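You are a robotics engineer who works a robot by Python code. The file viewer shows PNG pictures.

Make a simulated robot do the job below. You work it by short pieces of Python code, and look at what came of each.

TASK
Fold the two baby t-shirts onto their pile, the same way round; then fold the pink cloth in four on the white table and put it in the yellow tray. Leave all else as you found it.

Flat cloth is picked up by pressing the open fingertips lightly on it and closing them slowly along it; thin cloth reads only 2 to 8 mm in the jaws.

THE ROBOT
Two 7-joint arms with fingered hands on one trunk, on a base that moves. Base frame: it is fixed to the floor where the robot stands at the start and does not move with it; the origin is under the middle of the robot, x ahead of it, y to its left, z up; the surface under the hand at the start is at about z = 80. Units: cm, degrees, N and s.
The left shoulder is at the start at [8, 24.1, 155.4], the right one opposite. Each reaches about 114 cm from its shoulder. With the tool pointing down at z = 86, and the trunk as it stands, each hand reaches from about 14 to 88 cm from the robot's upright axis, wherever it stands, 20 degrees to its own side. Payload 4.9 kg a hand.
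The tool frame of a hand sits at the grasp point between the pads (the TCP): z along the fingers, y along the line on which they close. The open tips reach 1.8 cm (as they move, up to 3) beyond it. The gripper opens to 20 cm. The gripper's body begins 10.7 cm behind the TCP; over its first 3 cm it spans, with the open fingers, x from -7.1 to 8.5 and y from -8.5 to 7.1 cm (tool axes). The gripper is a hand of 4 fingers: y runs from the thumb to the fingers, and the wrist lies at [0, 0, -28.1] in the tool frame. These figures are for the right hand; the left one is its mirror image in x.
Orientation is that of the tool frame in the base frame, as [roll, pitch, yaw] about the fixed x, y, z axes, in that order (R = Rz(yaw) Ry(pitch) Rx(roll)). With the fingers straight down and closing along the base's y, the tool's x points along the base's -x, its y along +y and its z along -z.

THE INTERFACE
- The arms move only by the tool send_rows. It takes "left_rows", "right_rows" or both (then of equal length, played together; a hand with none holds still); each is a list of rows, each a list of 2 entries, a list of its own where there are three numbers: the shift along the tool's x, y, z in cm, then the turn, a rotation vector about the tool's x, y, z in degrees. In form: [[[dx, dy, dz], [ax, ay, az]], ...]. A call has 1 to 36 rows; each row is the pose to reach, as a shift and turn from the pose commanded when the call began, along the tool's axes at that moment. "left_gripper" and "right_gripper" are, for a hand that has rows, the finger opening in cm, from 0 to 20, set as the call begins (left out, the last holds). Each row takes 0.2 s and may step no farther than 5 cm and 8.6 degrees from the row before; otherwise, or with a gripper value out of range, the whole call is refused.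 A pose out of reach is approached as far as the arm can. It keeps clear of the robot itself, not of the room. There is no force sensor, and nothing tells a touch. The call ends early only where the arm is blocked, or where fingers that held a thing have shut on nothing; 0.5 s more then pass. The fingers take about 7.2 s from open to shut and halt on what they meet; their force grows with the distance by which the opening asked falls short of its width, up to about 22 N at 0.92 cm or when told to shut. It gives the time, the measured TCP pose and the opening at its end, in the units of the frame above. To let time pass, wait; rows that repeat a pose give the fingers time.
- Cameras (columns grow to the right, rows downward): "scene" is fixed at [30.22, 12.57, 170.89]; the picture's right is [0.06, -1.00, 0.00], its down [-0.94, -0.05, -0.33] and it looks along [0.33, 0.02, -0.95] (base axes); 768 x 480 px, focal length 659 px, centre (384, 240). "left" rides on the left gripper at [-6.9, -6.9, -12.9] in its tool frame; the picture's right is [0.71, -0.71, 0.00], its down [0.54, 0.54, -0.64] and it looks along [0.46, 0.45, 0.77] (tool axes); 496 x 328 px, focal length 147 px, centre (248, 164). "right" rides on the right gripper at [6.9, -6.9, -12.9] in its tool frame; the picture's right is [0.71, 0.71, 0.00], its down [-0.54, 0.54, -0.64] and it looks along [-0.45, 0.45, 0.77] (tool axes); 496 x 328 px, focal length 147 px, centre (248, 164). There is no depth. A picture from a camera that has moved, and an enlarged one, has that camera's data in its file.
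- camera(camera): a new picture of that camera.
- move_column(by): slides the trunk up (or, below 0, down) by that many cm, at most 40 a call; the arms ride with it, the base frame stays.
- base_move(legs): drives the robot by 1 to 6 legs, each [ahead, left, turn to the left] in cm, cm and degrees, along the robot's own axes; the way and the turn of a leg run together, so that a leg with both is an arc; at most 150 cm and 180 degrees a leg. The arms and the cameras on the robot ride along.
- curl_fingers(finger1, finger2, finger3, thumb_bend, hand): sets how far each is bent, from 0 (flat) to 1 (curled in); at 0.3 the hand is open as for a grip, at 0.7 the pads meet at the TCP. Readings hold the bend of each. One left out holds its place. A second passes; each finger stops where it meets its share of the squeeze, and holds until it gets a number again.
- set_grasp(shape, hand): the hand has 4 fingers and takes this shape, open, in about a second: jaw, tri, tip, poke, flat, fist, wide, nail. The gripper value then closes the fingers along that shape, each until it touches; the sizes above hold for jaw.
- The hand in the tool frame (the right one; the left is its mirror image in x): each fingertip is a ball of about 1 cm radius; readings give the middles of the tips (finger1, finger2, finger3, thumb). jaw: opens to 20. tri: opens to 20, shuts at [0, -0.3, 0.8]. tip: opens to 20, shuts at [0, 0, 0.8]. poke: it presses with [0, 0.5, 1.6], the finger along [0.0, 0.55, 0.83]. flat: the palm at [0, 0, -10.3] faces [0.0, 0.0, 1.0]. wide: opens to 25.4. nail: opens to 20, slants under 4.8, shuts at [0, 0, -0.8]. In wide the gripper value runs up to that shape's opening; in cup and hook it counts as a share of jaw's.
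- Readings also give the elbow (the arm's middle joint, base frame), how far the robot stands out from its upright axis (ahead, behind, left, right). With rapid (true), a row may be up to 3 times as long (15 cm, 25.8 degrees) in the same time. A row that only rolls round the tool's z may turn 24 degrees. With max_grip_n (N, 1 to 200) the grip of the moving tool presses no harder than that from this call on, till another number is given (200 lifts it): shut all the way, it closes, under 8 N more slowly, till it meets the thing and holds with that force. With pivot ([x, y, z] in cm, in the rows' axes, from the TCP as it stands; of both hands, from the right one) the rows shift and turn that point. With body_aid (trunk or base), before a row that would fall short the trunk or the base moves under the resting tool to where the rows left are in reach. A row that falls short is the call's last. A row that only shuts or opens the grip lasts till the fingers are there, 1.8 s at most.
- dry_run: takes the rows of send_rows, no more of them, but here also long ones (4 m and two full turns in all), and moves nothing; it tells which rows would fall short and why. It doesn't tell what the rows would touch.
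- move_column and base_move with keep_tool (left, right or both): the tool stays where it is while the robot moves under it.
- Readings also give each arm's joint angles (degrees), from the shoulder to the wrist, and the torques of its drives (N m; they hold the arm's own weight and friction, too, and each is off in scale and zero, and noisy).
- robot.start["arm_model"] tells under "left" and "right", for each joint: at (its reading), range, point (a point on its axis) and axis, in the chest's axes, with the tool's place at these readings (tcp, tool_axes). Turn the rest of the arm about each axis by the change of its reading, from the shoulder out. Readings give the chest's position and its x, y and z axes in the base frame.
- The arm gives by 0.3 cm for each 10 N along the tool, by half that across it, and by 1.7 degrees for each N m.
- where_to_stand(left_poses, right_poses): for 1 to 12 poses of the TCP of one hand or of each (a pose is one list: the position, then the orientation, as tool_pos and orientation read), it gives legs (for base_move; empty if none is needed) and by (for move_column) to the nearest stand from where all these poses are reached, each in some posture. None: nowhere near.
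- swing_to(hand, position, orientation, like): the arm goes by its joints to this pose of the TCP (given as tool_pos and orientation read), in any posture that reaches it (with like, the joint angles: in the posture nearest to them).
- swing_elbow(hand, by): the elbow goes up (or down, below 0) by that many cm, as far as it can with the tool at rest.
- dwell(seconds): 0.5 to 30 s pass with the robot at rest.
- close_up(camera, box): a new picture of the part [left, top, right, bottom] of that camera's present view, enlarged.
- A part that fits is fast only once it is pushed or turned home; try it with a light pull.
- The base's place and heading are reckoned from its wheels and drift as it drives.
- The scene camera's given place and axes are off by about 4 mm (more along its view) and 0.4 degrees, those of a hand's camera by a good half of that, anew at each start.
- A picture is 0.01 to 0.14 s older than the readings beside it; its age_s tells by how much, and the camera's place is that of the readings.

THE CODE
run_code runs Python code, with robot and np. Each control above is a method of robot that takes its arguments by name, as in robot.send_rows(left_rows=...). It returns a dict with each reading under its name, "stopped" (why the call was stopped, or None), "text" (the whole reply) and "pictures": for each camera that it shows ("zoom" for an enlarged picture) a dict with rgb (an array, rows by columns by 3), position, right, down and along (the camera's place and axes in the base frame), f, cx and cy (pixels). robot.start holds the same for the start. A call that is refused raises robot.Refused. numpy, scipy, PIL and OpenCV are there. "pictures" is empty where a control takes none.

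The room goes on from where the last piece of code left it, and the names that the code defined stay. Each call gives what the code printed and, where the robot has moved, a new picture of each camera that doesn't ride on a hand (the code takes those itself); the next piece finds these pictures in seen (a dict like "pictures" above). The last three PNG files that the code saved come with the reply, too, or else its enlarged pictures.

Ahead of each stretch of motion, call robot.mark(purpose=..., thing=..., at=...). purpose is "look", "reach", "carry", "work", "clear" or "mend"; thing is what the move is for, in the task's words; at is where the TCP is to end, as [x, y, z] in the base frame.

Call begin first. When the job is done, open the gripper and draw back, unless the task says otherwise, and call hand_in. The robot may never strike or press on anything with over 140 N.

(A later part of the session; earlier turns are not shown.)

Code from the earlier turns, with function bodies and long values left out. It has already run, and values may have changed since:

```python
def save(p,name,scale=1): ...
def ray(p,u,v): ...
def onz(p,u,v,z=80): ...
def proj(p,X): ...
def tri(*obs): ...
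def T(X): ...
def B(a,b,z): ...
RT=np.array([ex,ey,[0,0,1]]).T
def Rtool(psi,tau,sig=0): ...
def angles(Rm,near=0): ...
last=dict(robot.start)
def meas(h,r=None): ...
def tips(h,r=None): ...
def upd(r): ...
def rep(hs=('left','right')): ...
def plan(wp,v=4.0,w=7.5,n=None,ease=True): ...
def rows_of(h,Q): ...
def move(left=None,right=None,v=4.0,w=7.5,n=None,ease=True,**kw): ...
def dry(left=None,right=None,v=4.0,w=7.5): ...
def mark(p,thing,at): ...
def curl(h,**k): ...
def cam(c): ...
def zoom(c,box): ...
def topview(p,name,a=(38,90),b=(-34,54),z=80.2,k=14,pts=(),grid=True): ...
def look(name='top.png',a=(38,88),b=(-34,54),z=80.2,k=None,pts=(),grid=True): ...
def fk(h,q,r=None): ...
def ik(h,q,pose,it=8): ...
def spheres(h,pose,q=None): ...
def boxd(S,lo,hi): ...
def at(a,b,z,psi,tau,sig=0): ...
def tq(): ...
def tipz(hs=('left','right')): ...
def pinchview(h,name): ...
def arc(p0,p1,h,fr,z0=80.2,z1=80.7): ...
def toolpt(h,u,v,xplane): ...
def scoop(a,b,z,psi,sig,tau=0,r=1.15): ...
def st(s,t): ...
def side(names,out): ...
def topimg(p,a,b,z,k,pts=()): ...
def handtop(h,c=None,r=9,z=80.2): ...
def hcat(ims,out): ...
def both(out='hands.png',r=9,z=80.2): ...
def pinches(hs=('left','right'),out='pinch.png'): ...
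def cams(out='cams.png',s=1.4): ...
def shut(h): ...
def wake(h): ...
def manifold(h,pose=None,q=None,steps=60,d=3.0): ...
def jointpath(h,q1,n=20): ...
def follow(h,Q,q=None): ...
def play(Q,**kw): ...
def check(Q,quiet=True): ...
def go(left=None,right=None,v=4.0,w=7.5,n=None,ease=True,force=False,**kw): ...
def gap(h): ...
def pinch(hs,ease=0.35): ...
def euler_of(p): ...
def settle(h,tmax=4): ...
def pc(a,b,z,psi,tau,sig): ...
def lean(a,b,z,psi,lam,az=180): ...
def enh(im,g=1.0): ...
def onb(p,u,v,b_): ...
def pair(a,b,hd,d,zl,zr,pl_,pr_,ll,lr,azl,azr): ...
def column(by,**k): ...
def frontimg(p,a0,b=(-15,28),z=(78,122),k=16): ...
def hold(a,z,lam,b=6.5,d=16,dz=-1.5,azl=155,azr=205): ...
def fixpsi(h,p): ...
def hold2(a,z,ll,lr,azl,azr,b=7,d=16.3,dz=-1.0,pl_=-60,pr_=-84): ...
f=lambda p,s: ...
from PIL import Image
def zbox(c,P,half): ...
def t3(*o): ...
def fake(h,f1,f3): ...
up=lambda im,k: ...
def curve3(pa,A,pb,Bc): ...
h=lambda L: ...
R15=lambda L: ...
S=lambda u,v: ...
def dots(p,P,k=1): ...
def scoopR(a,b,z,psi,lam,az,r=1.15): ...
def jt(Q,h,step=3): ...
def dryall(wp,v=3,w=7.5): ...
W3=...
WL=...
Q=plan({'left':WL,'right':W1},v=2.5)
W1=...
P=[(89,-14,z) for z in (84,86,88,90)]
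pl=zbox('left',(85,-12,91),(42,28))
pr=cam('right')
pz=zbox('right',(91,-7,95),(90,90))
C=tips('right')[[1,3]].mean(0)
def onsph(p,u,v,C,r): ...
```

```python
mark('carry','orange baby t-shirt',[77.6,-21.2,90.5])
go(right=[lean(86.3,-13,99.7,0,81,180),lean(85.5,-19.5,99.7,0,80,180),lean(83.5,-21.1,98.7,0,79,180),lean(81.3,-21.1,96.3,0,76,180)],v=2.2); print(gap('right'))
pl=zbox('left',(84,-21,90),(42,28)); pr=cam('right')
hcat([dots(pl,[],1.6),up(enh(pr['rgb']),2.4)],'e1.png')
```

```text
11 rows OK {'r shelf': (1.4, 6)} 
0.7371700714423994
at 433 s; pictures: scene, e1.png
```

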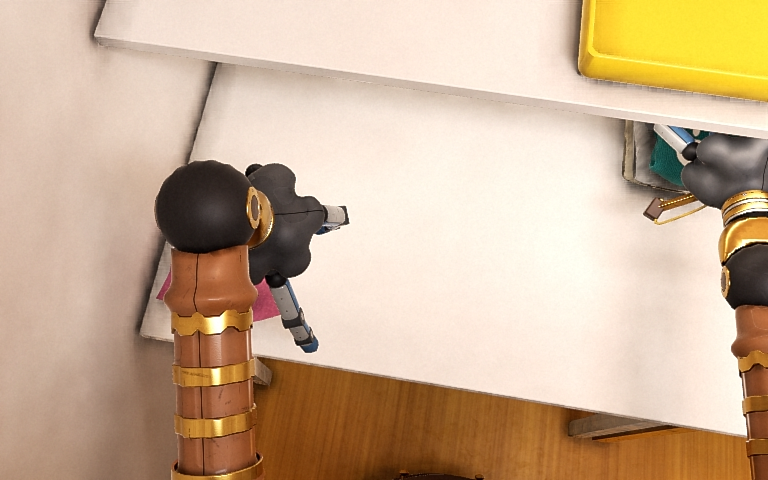

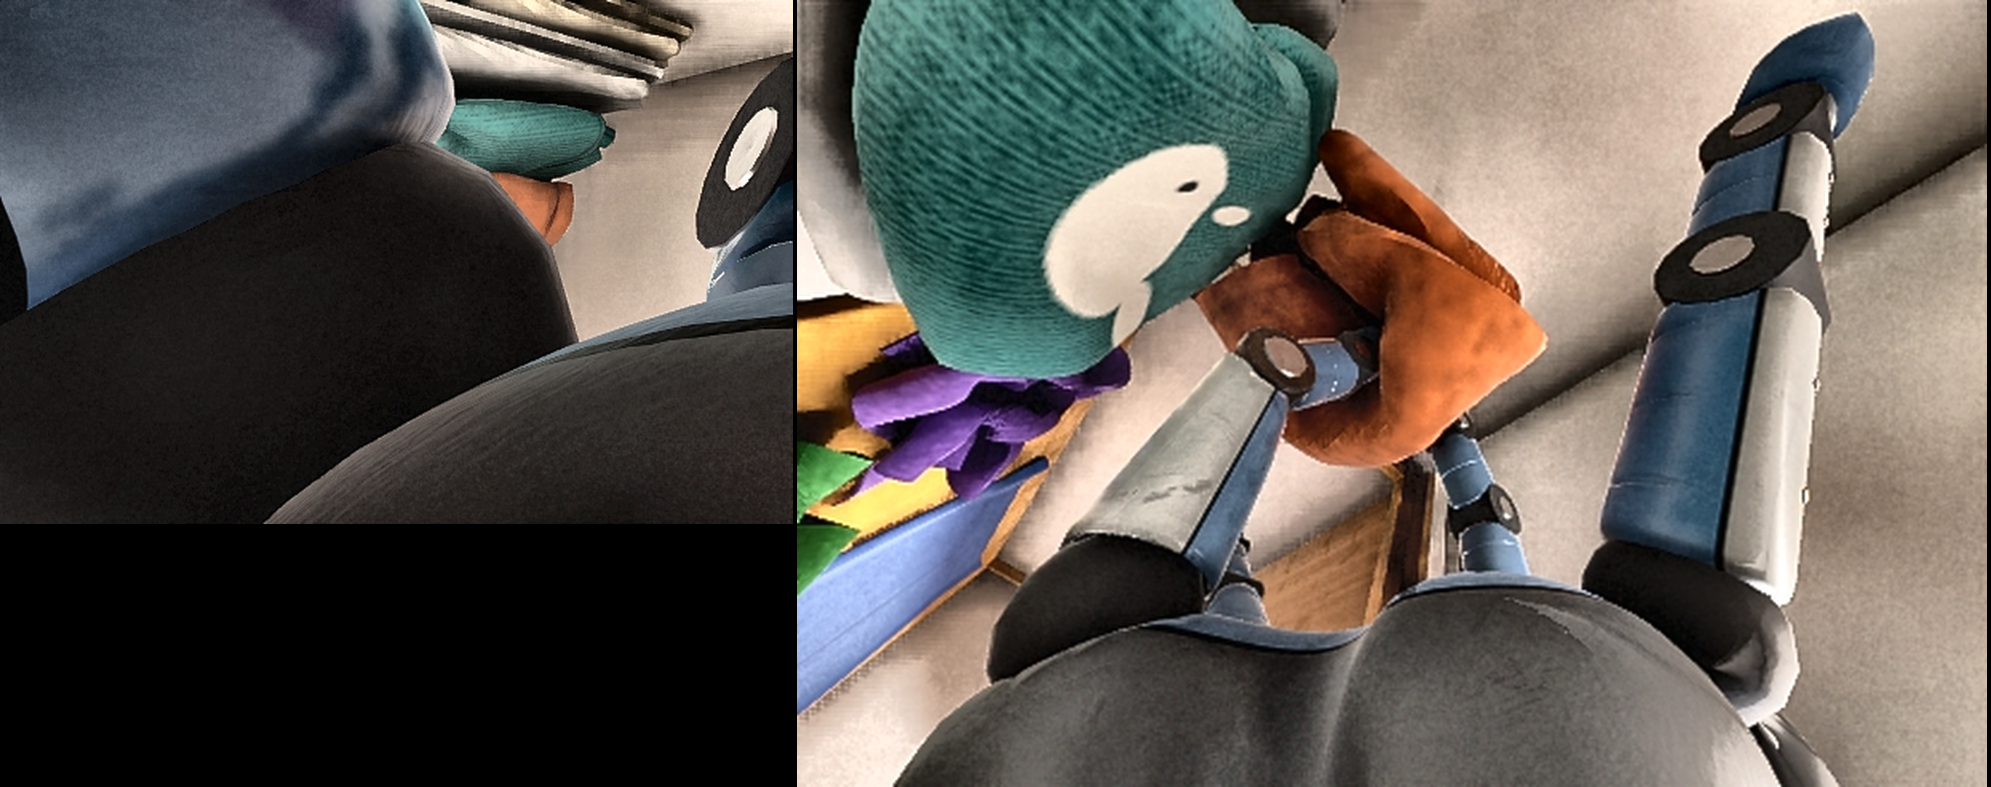

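```python
go(right=[lean(81,-21.1,93.8,0,74,180),lean(80,-21.1,91.8,0,68,180),lean(77.8,-21.1,90.6,0,60,180)],v=1.3,w=5); print(gap('right')); rep()
pl=zbox('left',(84,-21,89),(42,28)); pr=cam('right')
hcat([dots(pl,[],1.6),up(enh(pr['rgb']),2.4)],'e1.png')
```

```text
8 rows OK {} 
0.6972022541885932
left pose [ 54.33  31.44  93.11 -71.26 -14.95  -8.12] err [ 0.06 -0.09 -0.16] w 12.97 bend [0.07, 0.6, 1.0, 0.6]
   wrist [ 46.23  32.74 119.99] elbow [  6.32  24.87 110.6 ] q [7.2, -4.3, -1.8, 113.3, 5.7, -92.9, -80.3]
right pose [ 77.03 -21.04  90.89  -0.15  -0.4  -60.  ] err [-0.08  0.06 -0.11] w 12.84 bend [0.0, 0.68, 0.0, 0.7]
   wrist [ 52.7  -21.18 104.94] elbow [ 11.38 -22.97 110.6 ] q [5.8, -4.0, -2.4, 92.1, -4.1, -28.1, 4.7]
t 435.4 stopped None
at 435 s; pictures: scene, e1.png
```

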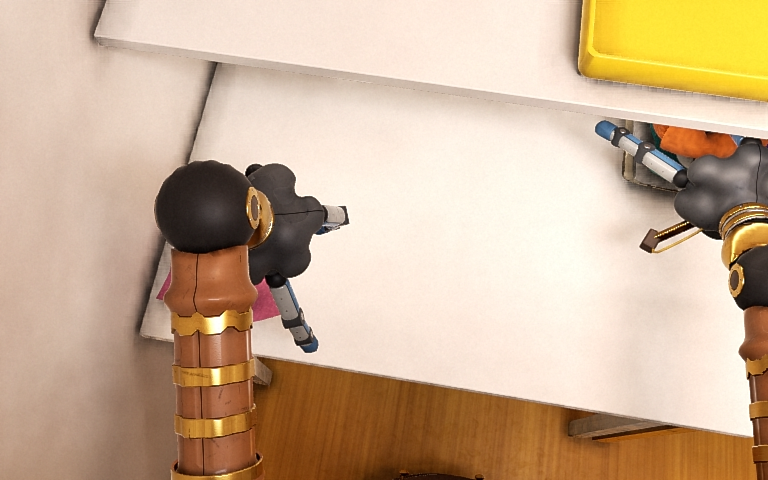

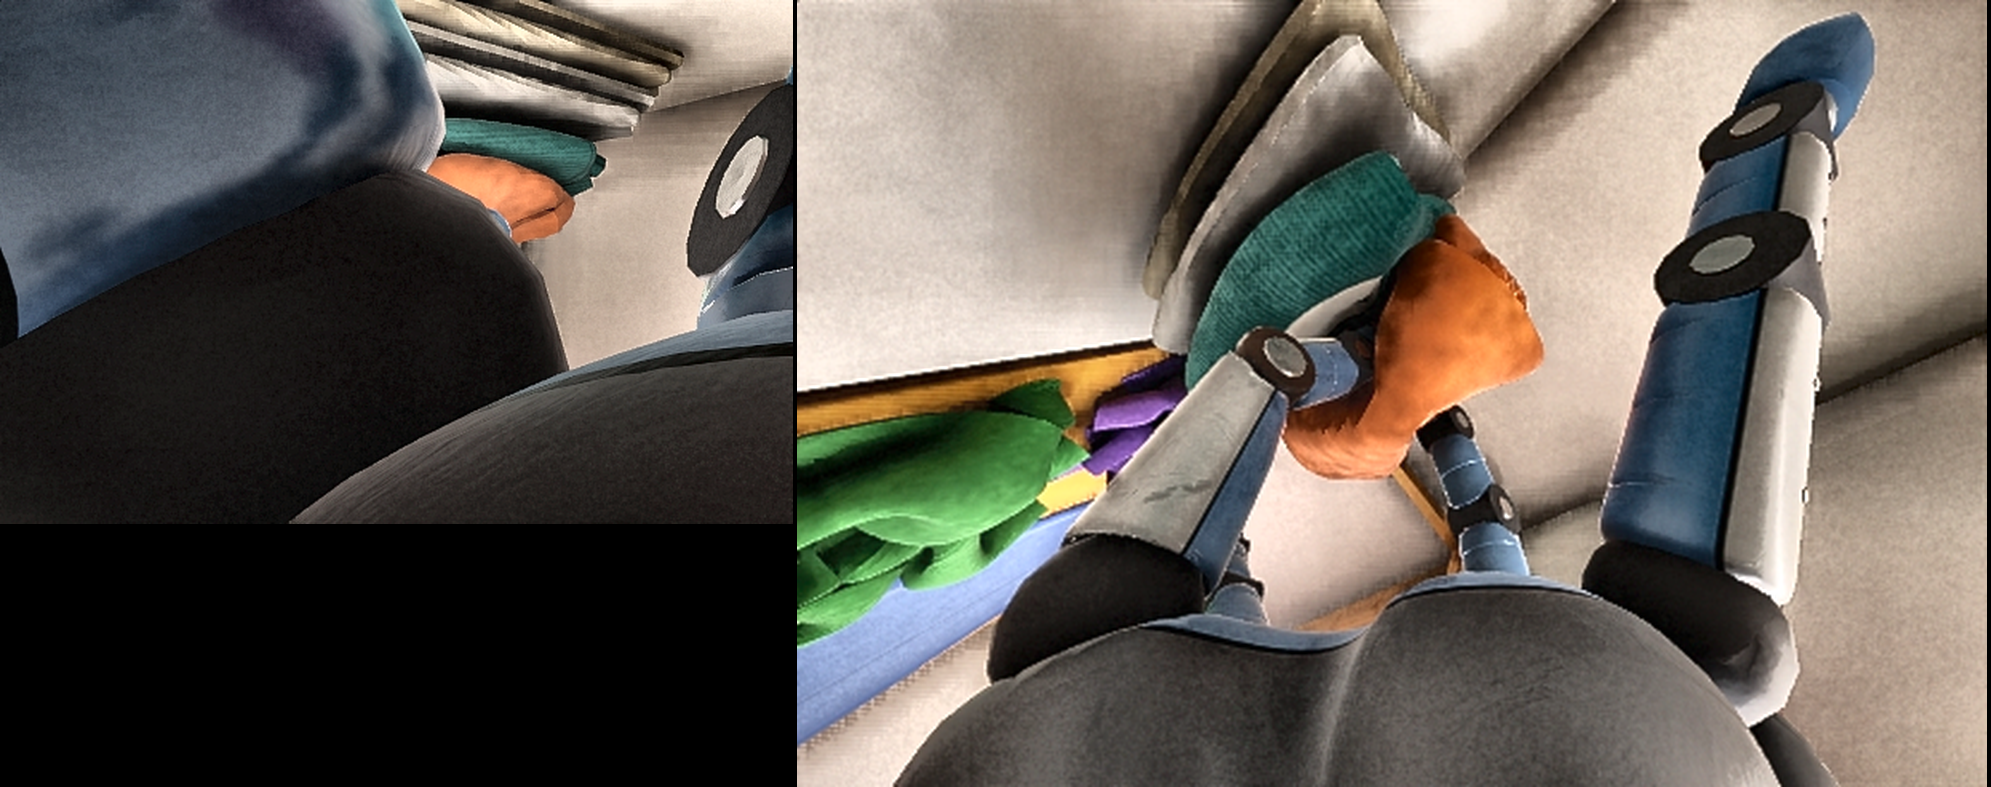

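```python
go(right=[lean(79.3,-21.1,90.7,0,60,180)],v=0.8)
mark('clear','orange baby t-shirt',[62,-19,93])
curl('right',finger2=0.5,thumb_bend=0.69); upd(robot.dwell(seconds=0.5))
go(right=[lean(76.5,-21.1,90.4,0,58,180),lean(73,-21.1,89.8,0,55,180),lean(69,-21,89.8,0,52,180),lean(63,-19,92,0,42,180)],v=1.6,w=5)
pl=zbox('left',(84,-21,89),(42,28)); pr=cam('right'); p2=zbox('scene',(76,-21,88),(90,60))
hcat([np.vstack([pl['rgb'],np.array(Image.fromarray(p2['rgb']).resize((496,310)))]),up(enh(pr['rgb']),2.4)],'e1.png')
```

```text
4 rows OK {} 
13 rows OK {}
at 442 s; pictures: scene, e1.png
```

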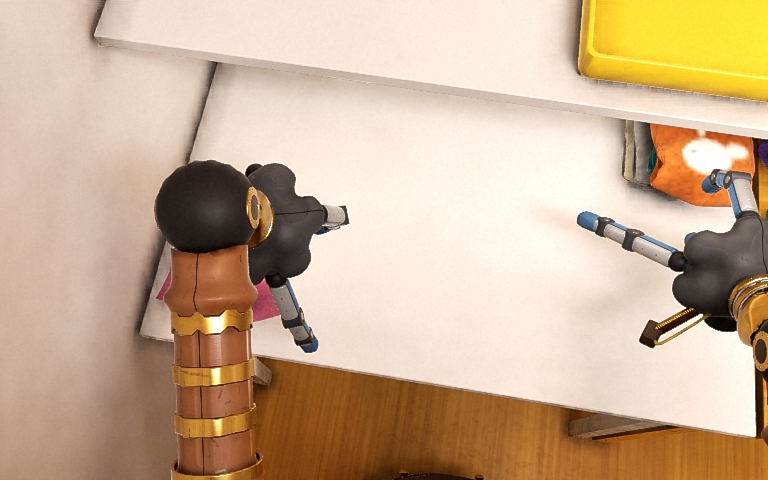

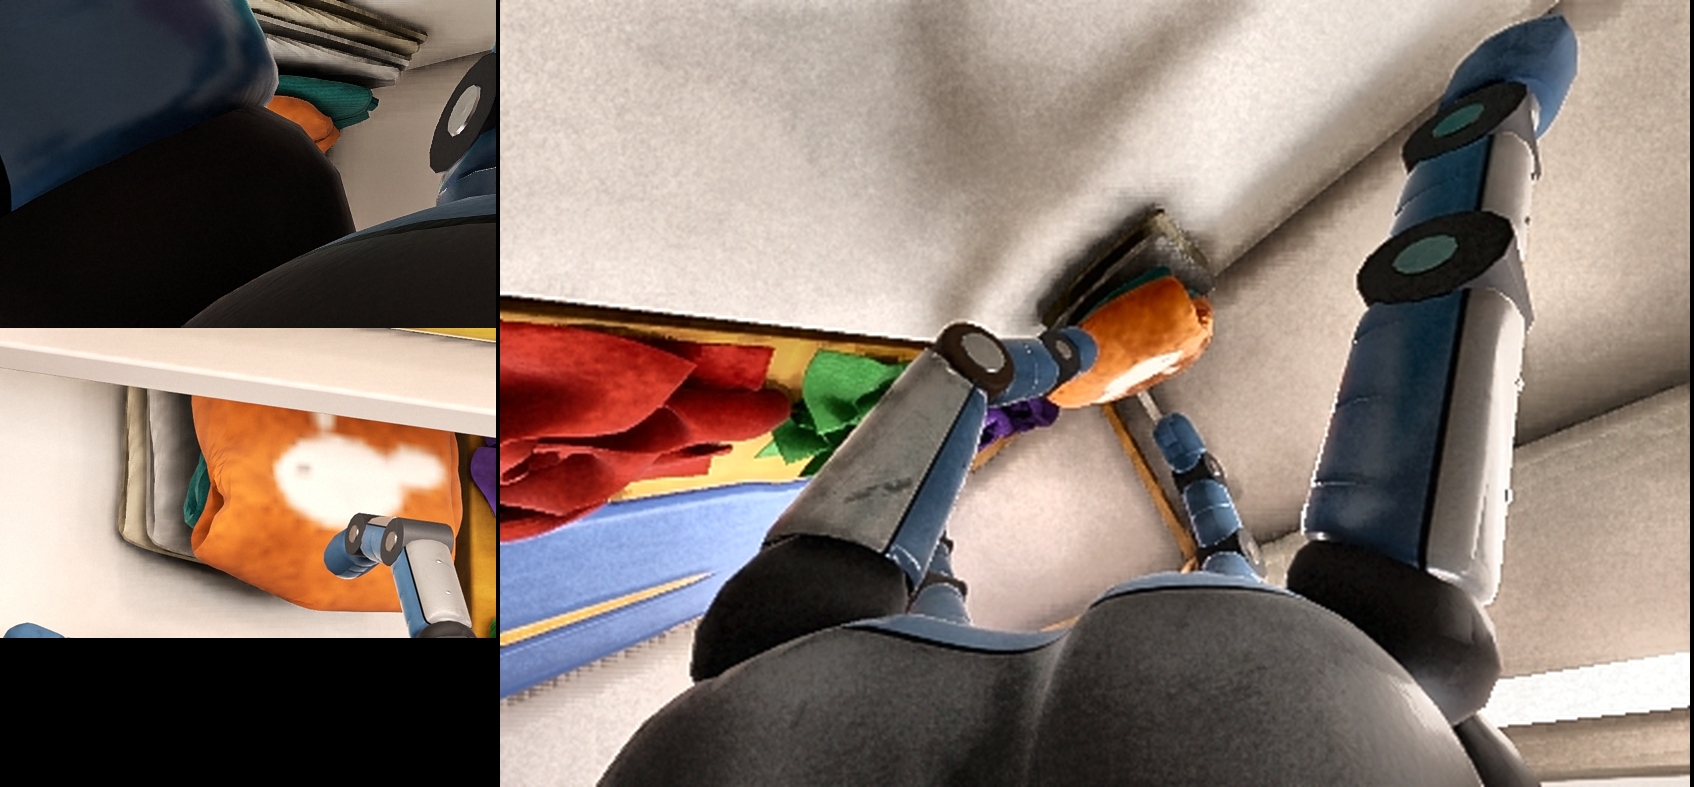

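```python
pr=zbox('right',(79,-21,87),(54,54)); p2=zbox('scene',(76,-21,88),(75,50))
P=[(a_,-14,z) for a_ in (70,75,80,85,90) for z in (80,84,88)]
hcat([dots(pr,[],2.4),dots(p2,[],1.2)],'e1.png')
print(T(pr['position']))
```

```text
[ 48.62 -12.06  97.6 ]
at 442 s; pictures: none, as the robot has not moved
```

View /workdir/runs/start0/e1.png

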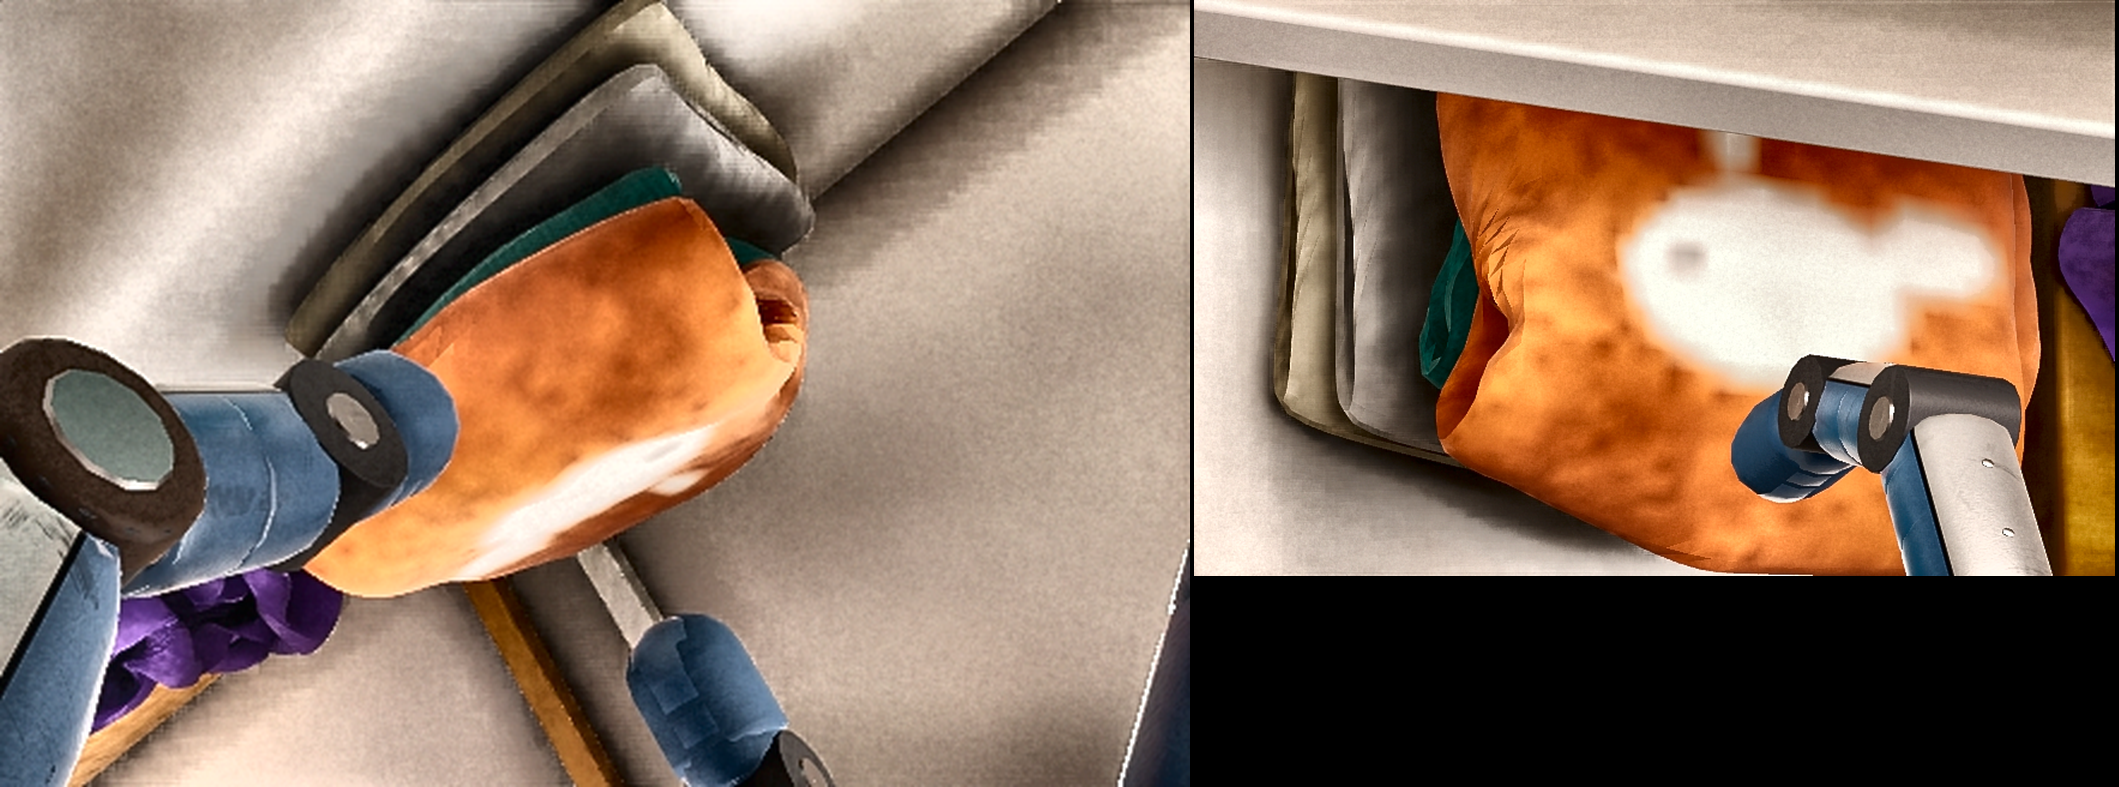

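```python
Sx=lambda u,v:((u-1194)/1.2,v/1.2)
print('orange near-left low',t3((pr,688/2.4,198/2.4),(p2,*Sx(1442,445))))
print('teal near-left',t3((pr,668/2.4,168/2.4),(p2,*Sx(1428,378))))
print('white near-left',t3((pr,645/2.4,66/2.4),(p2,*Sx(1345,415))))
print('olive near-left',t3((pr,655/2.4,2/2.4),(p2,*Sx(1282,405))))
print('eye',t3((pr,682/2.4,447/2.4),(p2,*Sx(1688,256))))
print('spout',t3((pr,678/2.4,485/2.4),(p2,*Sx(1733,150))))
ps=cam('scene')
for z in (85,86,87,88): print(z,T(onz(ps,700,206,z)).round(1),T(onz(ps,730,206,z)).round(1))
```

```text
orange near-left low (array([ 71. , -14.7,  87.6]), [[-1.5, 2.5], [-5.3, 0.4]])
teal near-left (array([ 73.8, -15.1,  85.4]), [[-1.8, 3.2], [-7.2, 0.7]])
white near-left (array([ 73.8, -14.1,  82.9]), [[-0.8, 1.6], [-3.3, 0.6]])
olive near-left (array([ 74.7, -13. ,  81.3]), [[-0.5, 1.1], [-2.2, 0.6]])
eye (array([ 75.1, -18.9,  90.9]), [[-2.9, 3.5], [-10.5, -1.1]])
spout (array([ 78.1, -20.2,  90.9]), [[-0.7, 0.8], [-2.7, -0.3]])
85 [ 70.1 -22.7  85. ] [ 70.7 -26.9  85. ]
86 [ 69.6 -22.3  86. ] [ 70.3 -26.4  86. ]
87 [ 69.1 -21.8  87. ] [ 69.8 -25.9  87. ]
88 [ 68.6 -21.4  88. ] [ 69.3 -25.4  88. ]
at 442 s; pictures: none, as the robot has not moved
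```

```python
mark('work','orange baby t-shirt, square it on the pile',[72,-21.4,89])
curl('right',finger2=0.69,thumb_bend=0.69)
go(right=[lean(64.5,-21.3,89.3,0,50,180),lean(67,-21.6,88.5,0,55,180),lean(72.0,-21.4,88.9,0,58,180)],v=1.0,w=5)
pl=zbox('left',(84,-21,89),(42,28)); pr=cam('right'); p2=zbox('scene',(76,-21,88),(90,60))
hcat([np.vstack([pl['rgb'],np.array(Image.fromarray(p2['rgb']).resize((496,310)))]),up(enh(pr['rgb']),2.4)],'f1.png')
```

```text
14 rows OK {}
at 446 s; pictures: scene, f1.png
```

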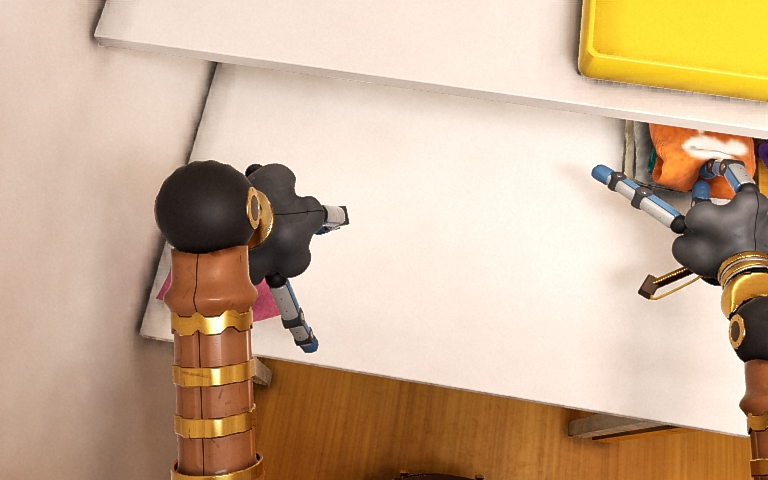

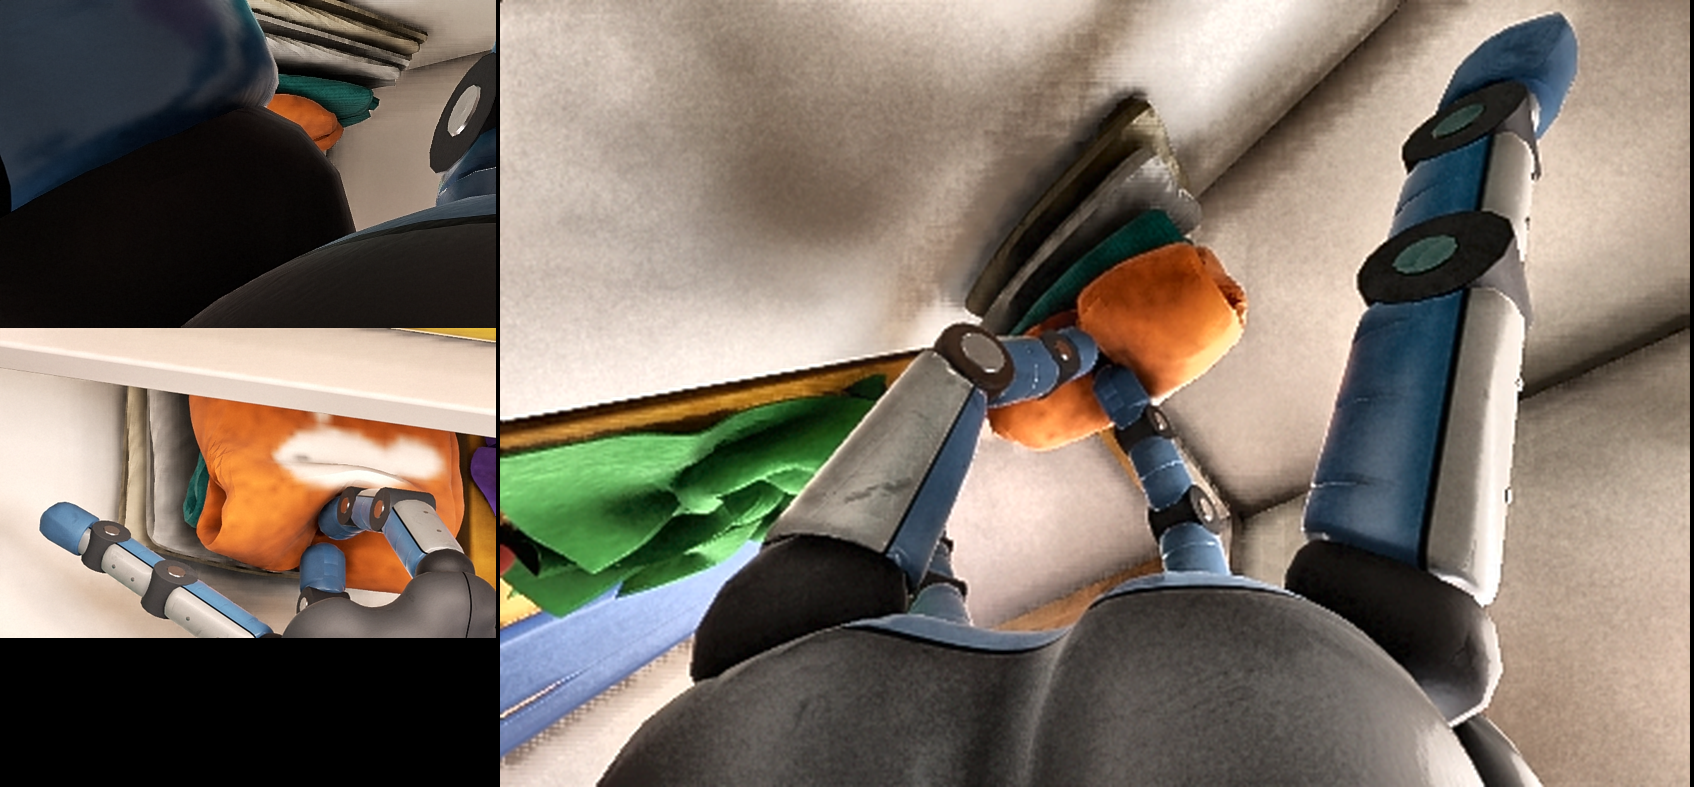

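```python
mark('mend','orange baby t-shirt, lay it square on the pile',[71.5,-21.5,88])
go(right=[lean(68,-21.5,88.7,0,56,180),lean(64.8,-21.5,87.5,0,54,180),lean(64.5,-21.5,85.8,0,52,180)],v=1.5,w=5)
curl('right',finger2=0.4,thumb_bend=0.69)
pr=zbox('right',(72,-21,87),(90,90)); p2=zbox('scene',(74,-21,88),(90,60))
P=[(70,-21.5,z) for z in (84,85,86,87,88,89,90)]
hcat([dots(pr,P,2.2),p2['rgb']],'f1.png'); print(tips('right').round(1))
```

```text
9 rows OK {} 
[[ 63.1  -7.2  86.8]
 [ 66.4 -21.5  88.3]
 [ 62.8 -36.   87. ]
 [ 63.7 -21.5  84.9]]
at 450 s; pictures: scene, f1.png
```

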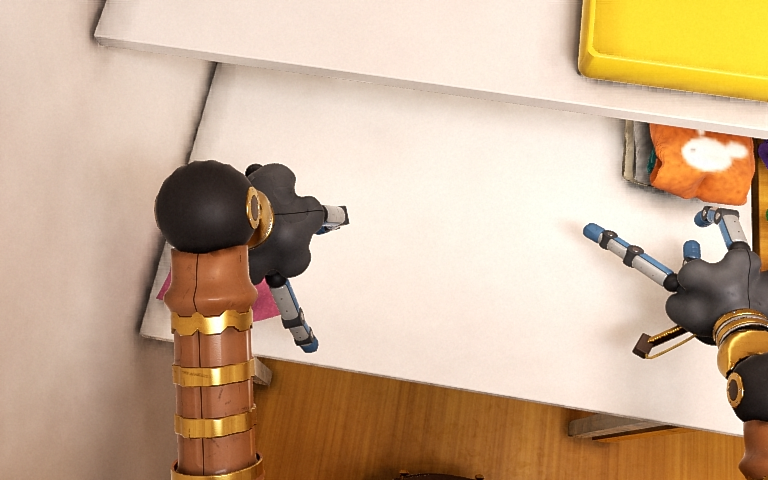

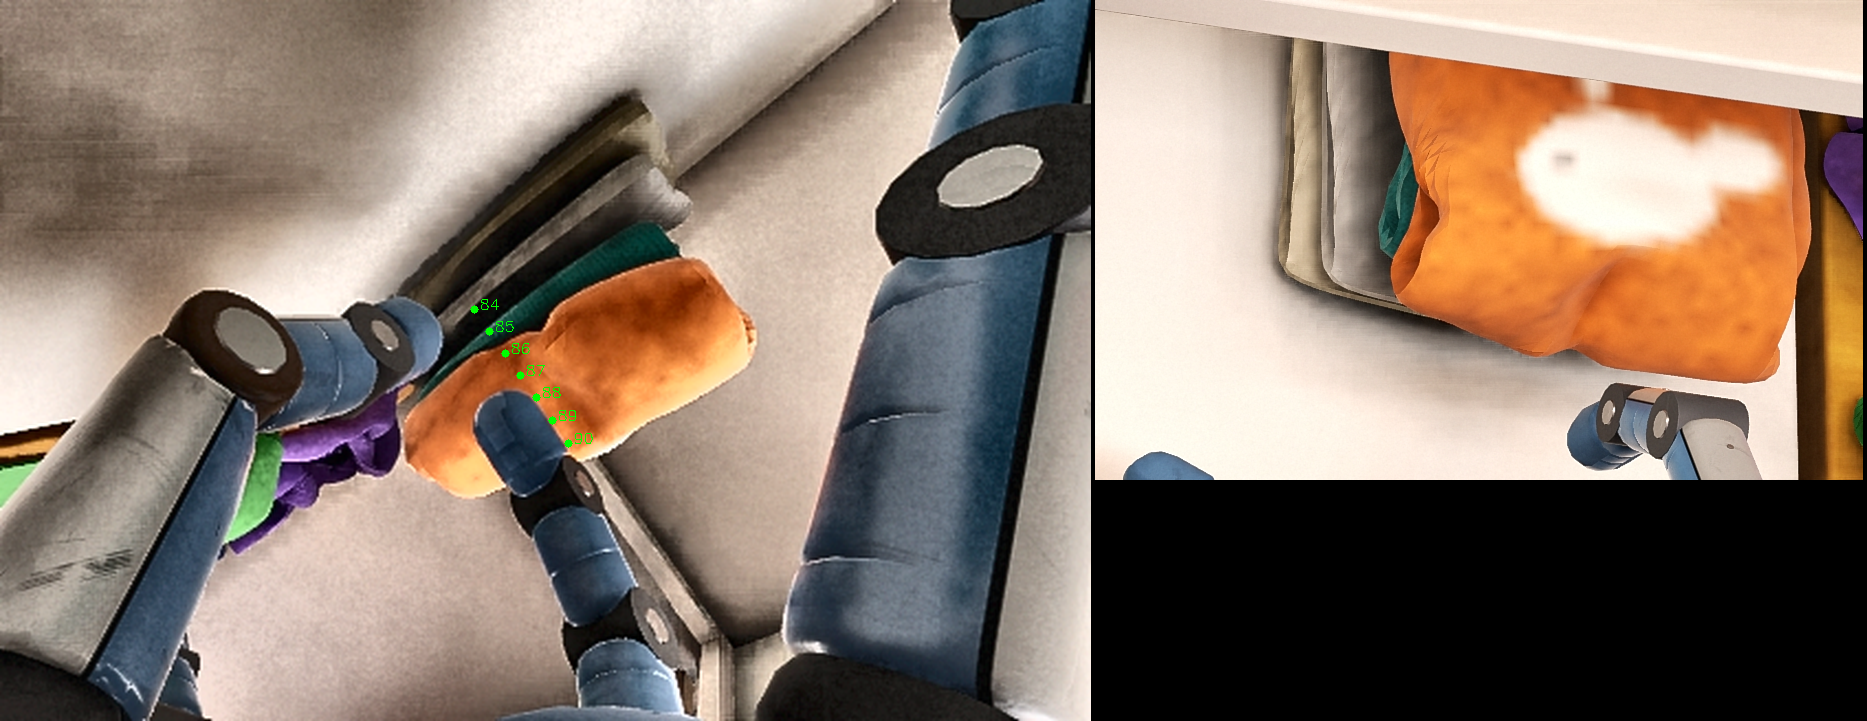

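```python
curl('right',finger2=0.33)
go(right=[scoop(67,-21.5,84.3,0,-56)],v=0.8,w=3)
print(last['right_bend'],tips('right').round(1))
if last['right_bend'][1]>0.42: upd(robot.dwell(seconds=1.0)); print(last['right_bend'])
go(right=[scoop(70.6,-21.5,84.5,0,-58),scoop(71.0,-21.5,86,0,-58),scoop(71.5,-21.5,87.9,0,-58),scoop(72.3,-21.5,88.4,0,-58)],v=1.2,w=4)
pr=zbox('right',(72,-21,88),(90,90)); p2=zbox('scene',(74,-21,88),(90,60))
hcat([dots(pr,[],2.2),p2['rgb']],'f1.png'); print(tips('right').round(1))
```

```text
6 rows OK {} 
[0.0, 0.33, 0.0, 0.69] [[ 66.2  -7.2  86.1]
 [ 73.3 -21.4  93.7]
 [ 65.8 -36.   86.5]
 [ 67.  -21.5  84.3]]
9 rows OK {} 
[[ 71.4  -7.2  90.2]
 [ 78.3 -21.5  97.9]
 [ 71.  -36.   90.4]
 [ 72.2 -21.5  88.3]]
at 455 s; pictures: scene, f1.png
```

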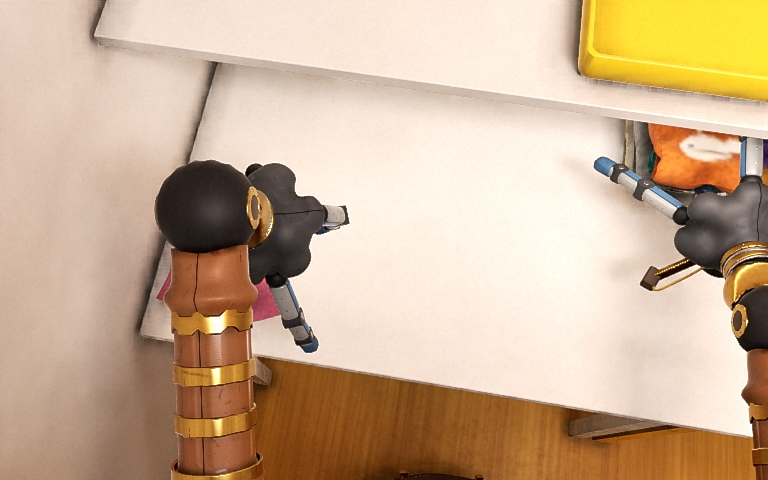

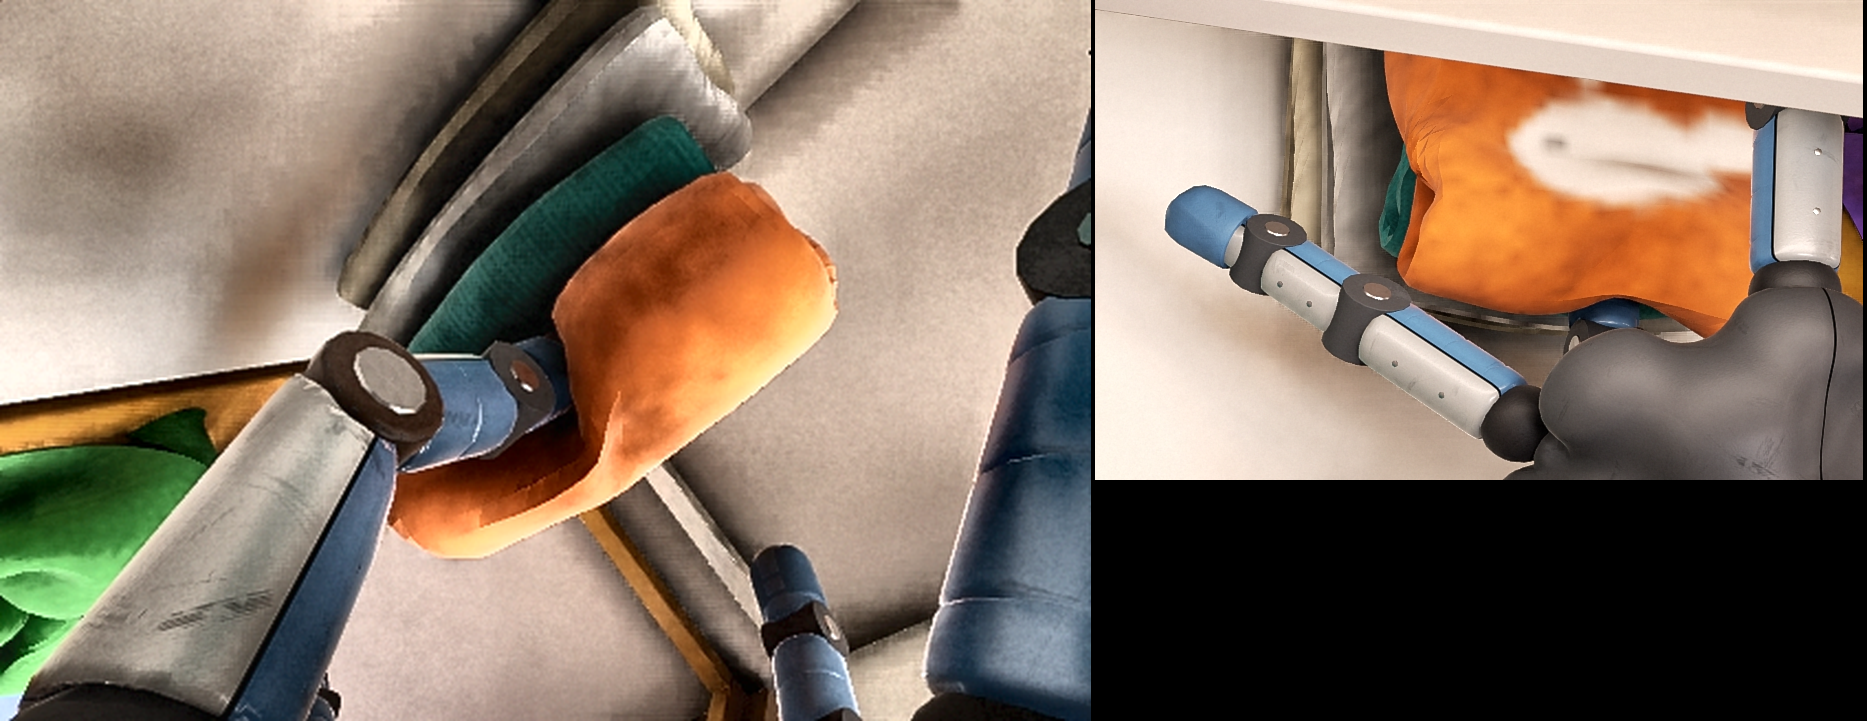

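```python
curl('right',finger2=0.72,thumb_bend=0.7); settle('right',5); curl('right',finger2=0.72,thumb_bend=0.72)
print(gap('right'),tips('right').round(1))
pr=zbox('right',(73,-21,89),(90,90)); p2=zbox('scene',(74,-21,88),(90,60))
hcat([dots(pr,[],2.2),p2['rgb']],'f1.png')
```

```text
right gap 0.25 [0.0, 0.69, 0.0, 0.7] [[-0.03, 1.17, 0.72], [-0.05, -1.08, 0.84]]
0.2532864886649482 [[ 71.4  -7.2  90.2]
 [ 73.4 -21.5  90.3]
 [ 71.  -36.   90.4]
 [ 72.3 -21.5  88.4]]
at 459 s; pictures: scene, f1.png
```

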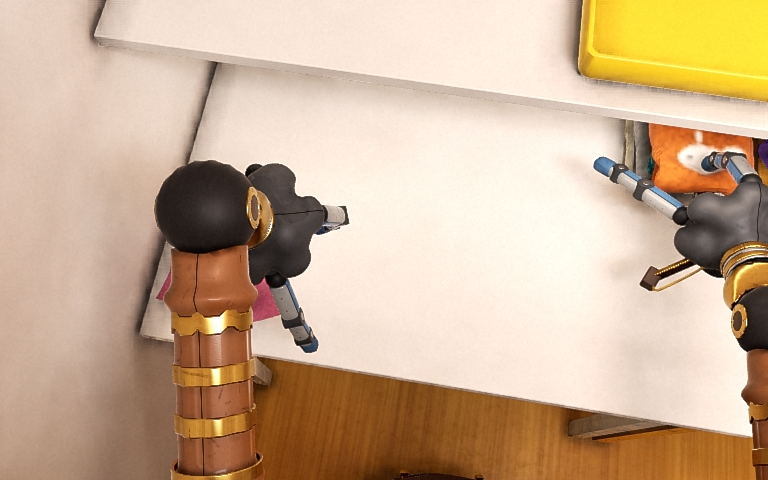

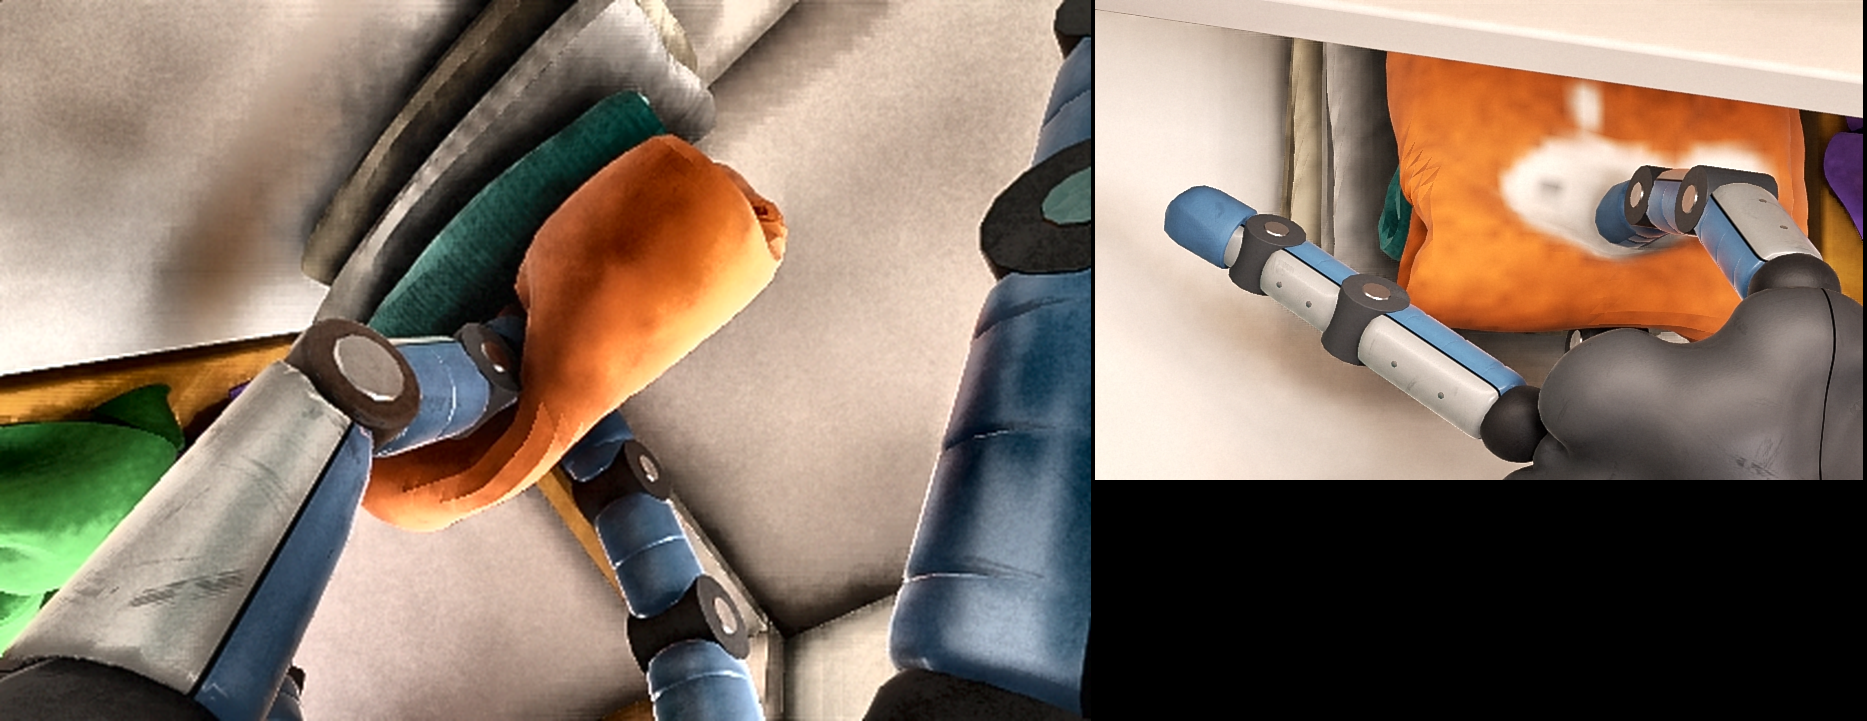

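```python
mark('mend','orange baby t-shirt, lay it square on the pile',[86.5,-21.2,100.2])
go(right=[lean(74.3,-21.4,94,0,68,180),lean(77.8,-21.3,98.4,0,79,180),lean(81.5,-21.2,100.1,0,82,180),lean(86.5,-21.2,100.2,0,82,180)],v=1.8,w=5); print(gap('right'))
pl=zbox('left',(86,-21,89),(42,28)); pr=cam('right')
hcat([dots(pl,[(89.5,-15,z) for z in (84,86,88,90)],1.6),up(enh(pr['rgb']),2.4)],'f1.png')
```

```text
13 rows OK {'r shelf': (1.3, 11)} 
0.2853664913969465
at 463 s; pictures: scene, f1.png
```

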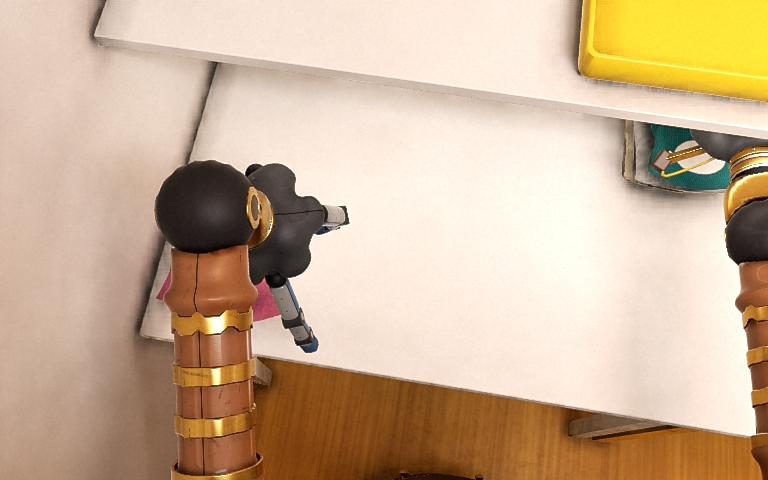

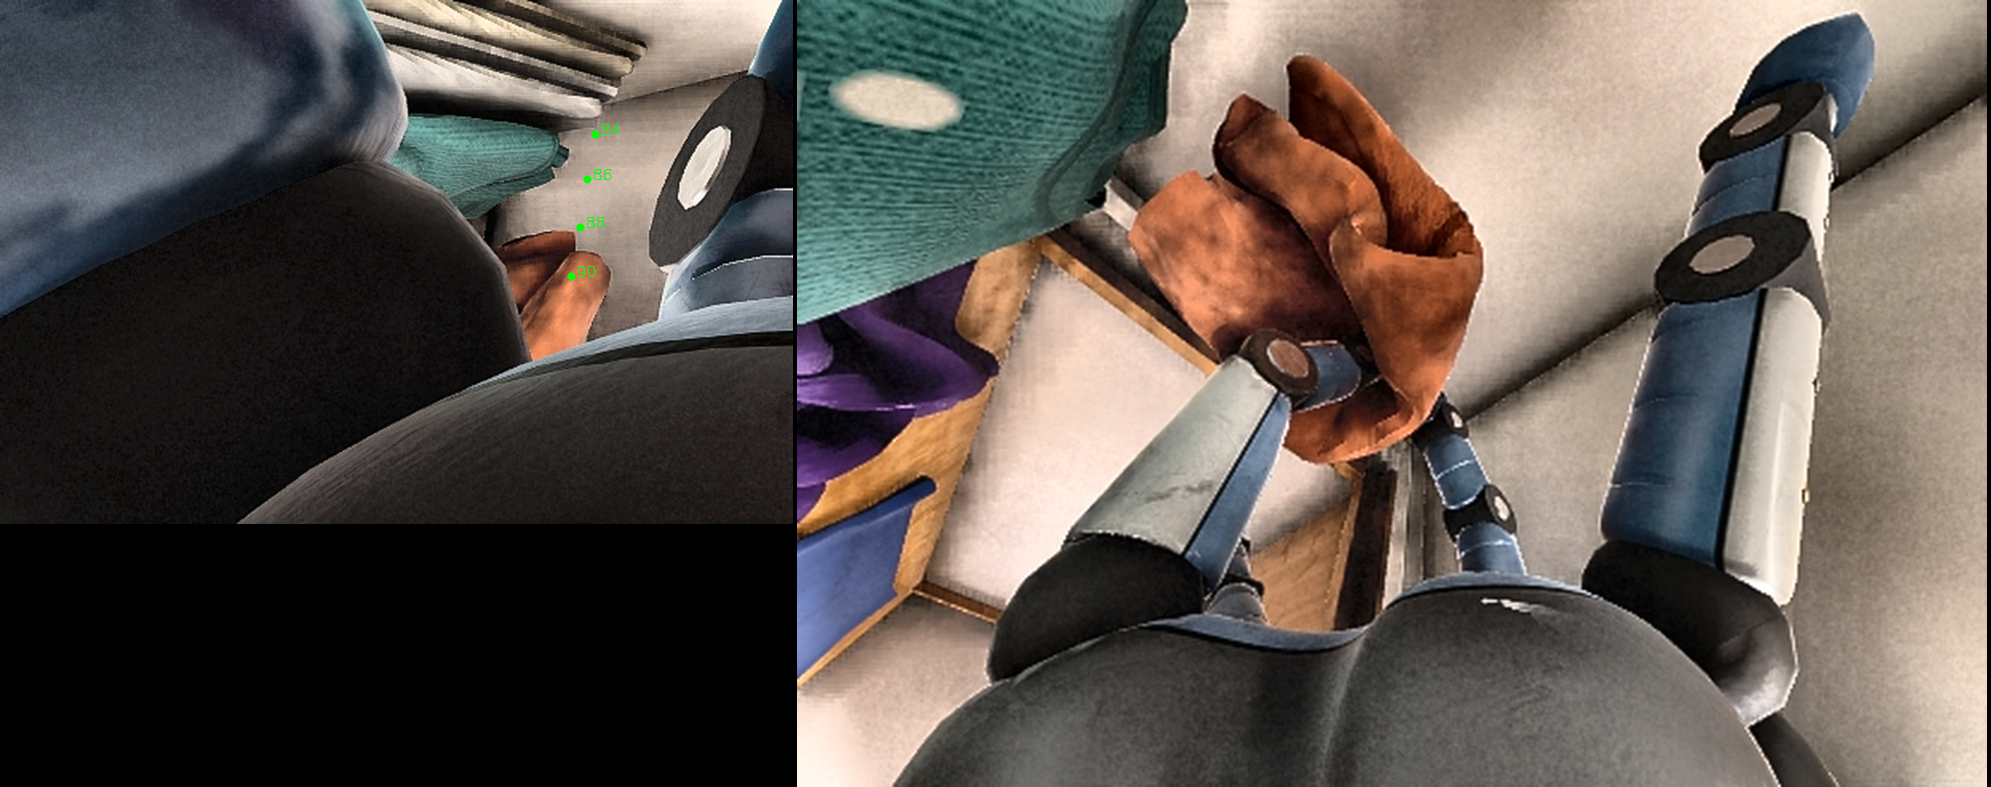

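```python
mark('mend','orange baby t-shirt, lay it square on the pile',[77.2,-21.2,90.3])
go(right=[lean(84.8,-21.2,97.6,0,80,180),lean(82,-21.2,94.6,0,75,180),lean(79.2,-21.2,91.9,0,67,180),lean(77.2,-21.2,90.3,0,60,180)],v=1.4,w=5); print(gap('right'))
pl=zbox('left',(86,-21,89),(42,28)); pr=cam('right')
hcat([dots(pl,[(89.5,-15,z) for z in (84,86,88,90)],1.6),up(enh(pr['rgb']),2.4)],'f1.png')
```

```text
12 rows OK {'r shelf': (1.7, 0)} 
0.3318233209229211
at 466 s; pictures: scene, f1.png
```

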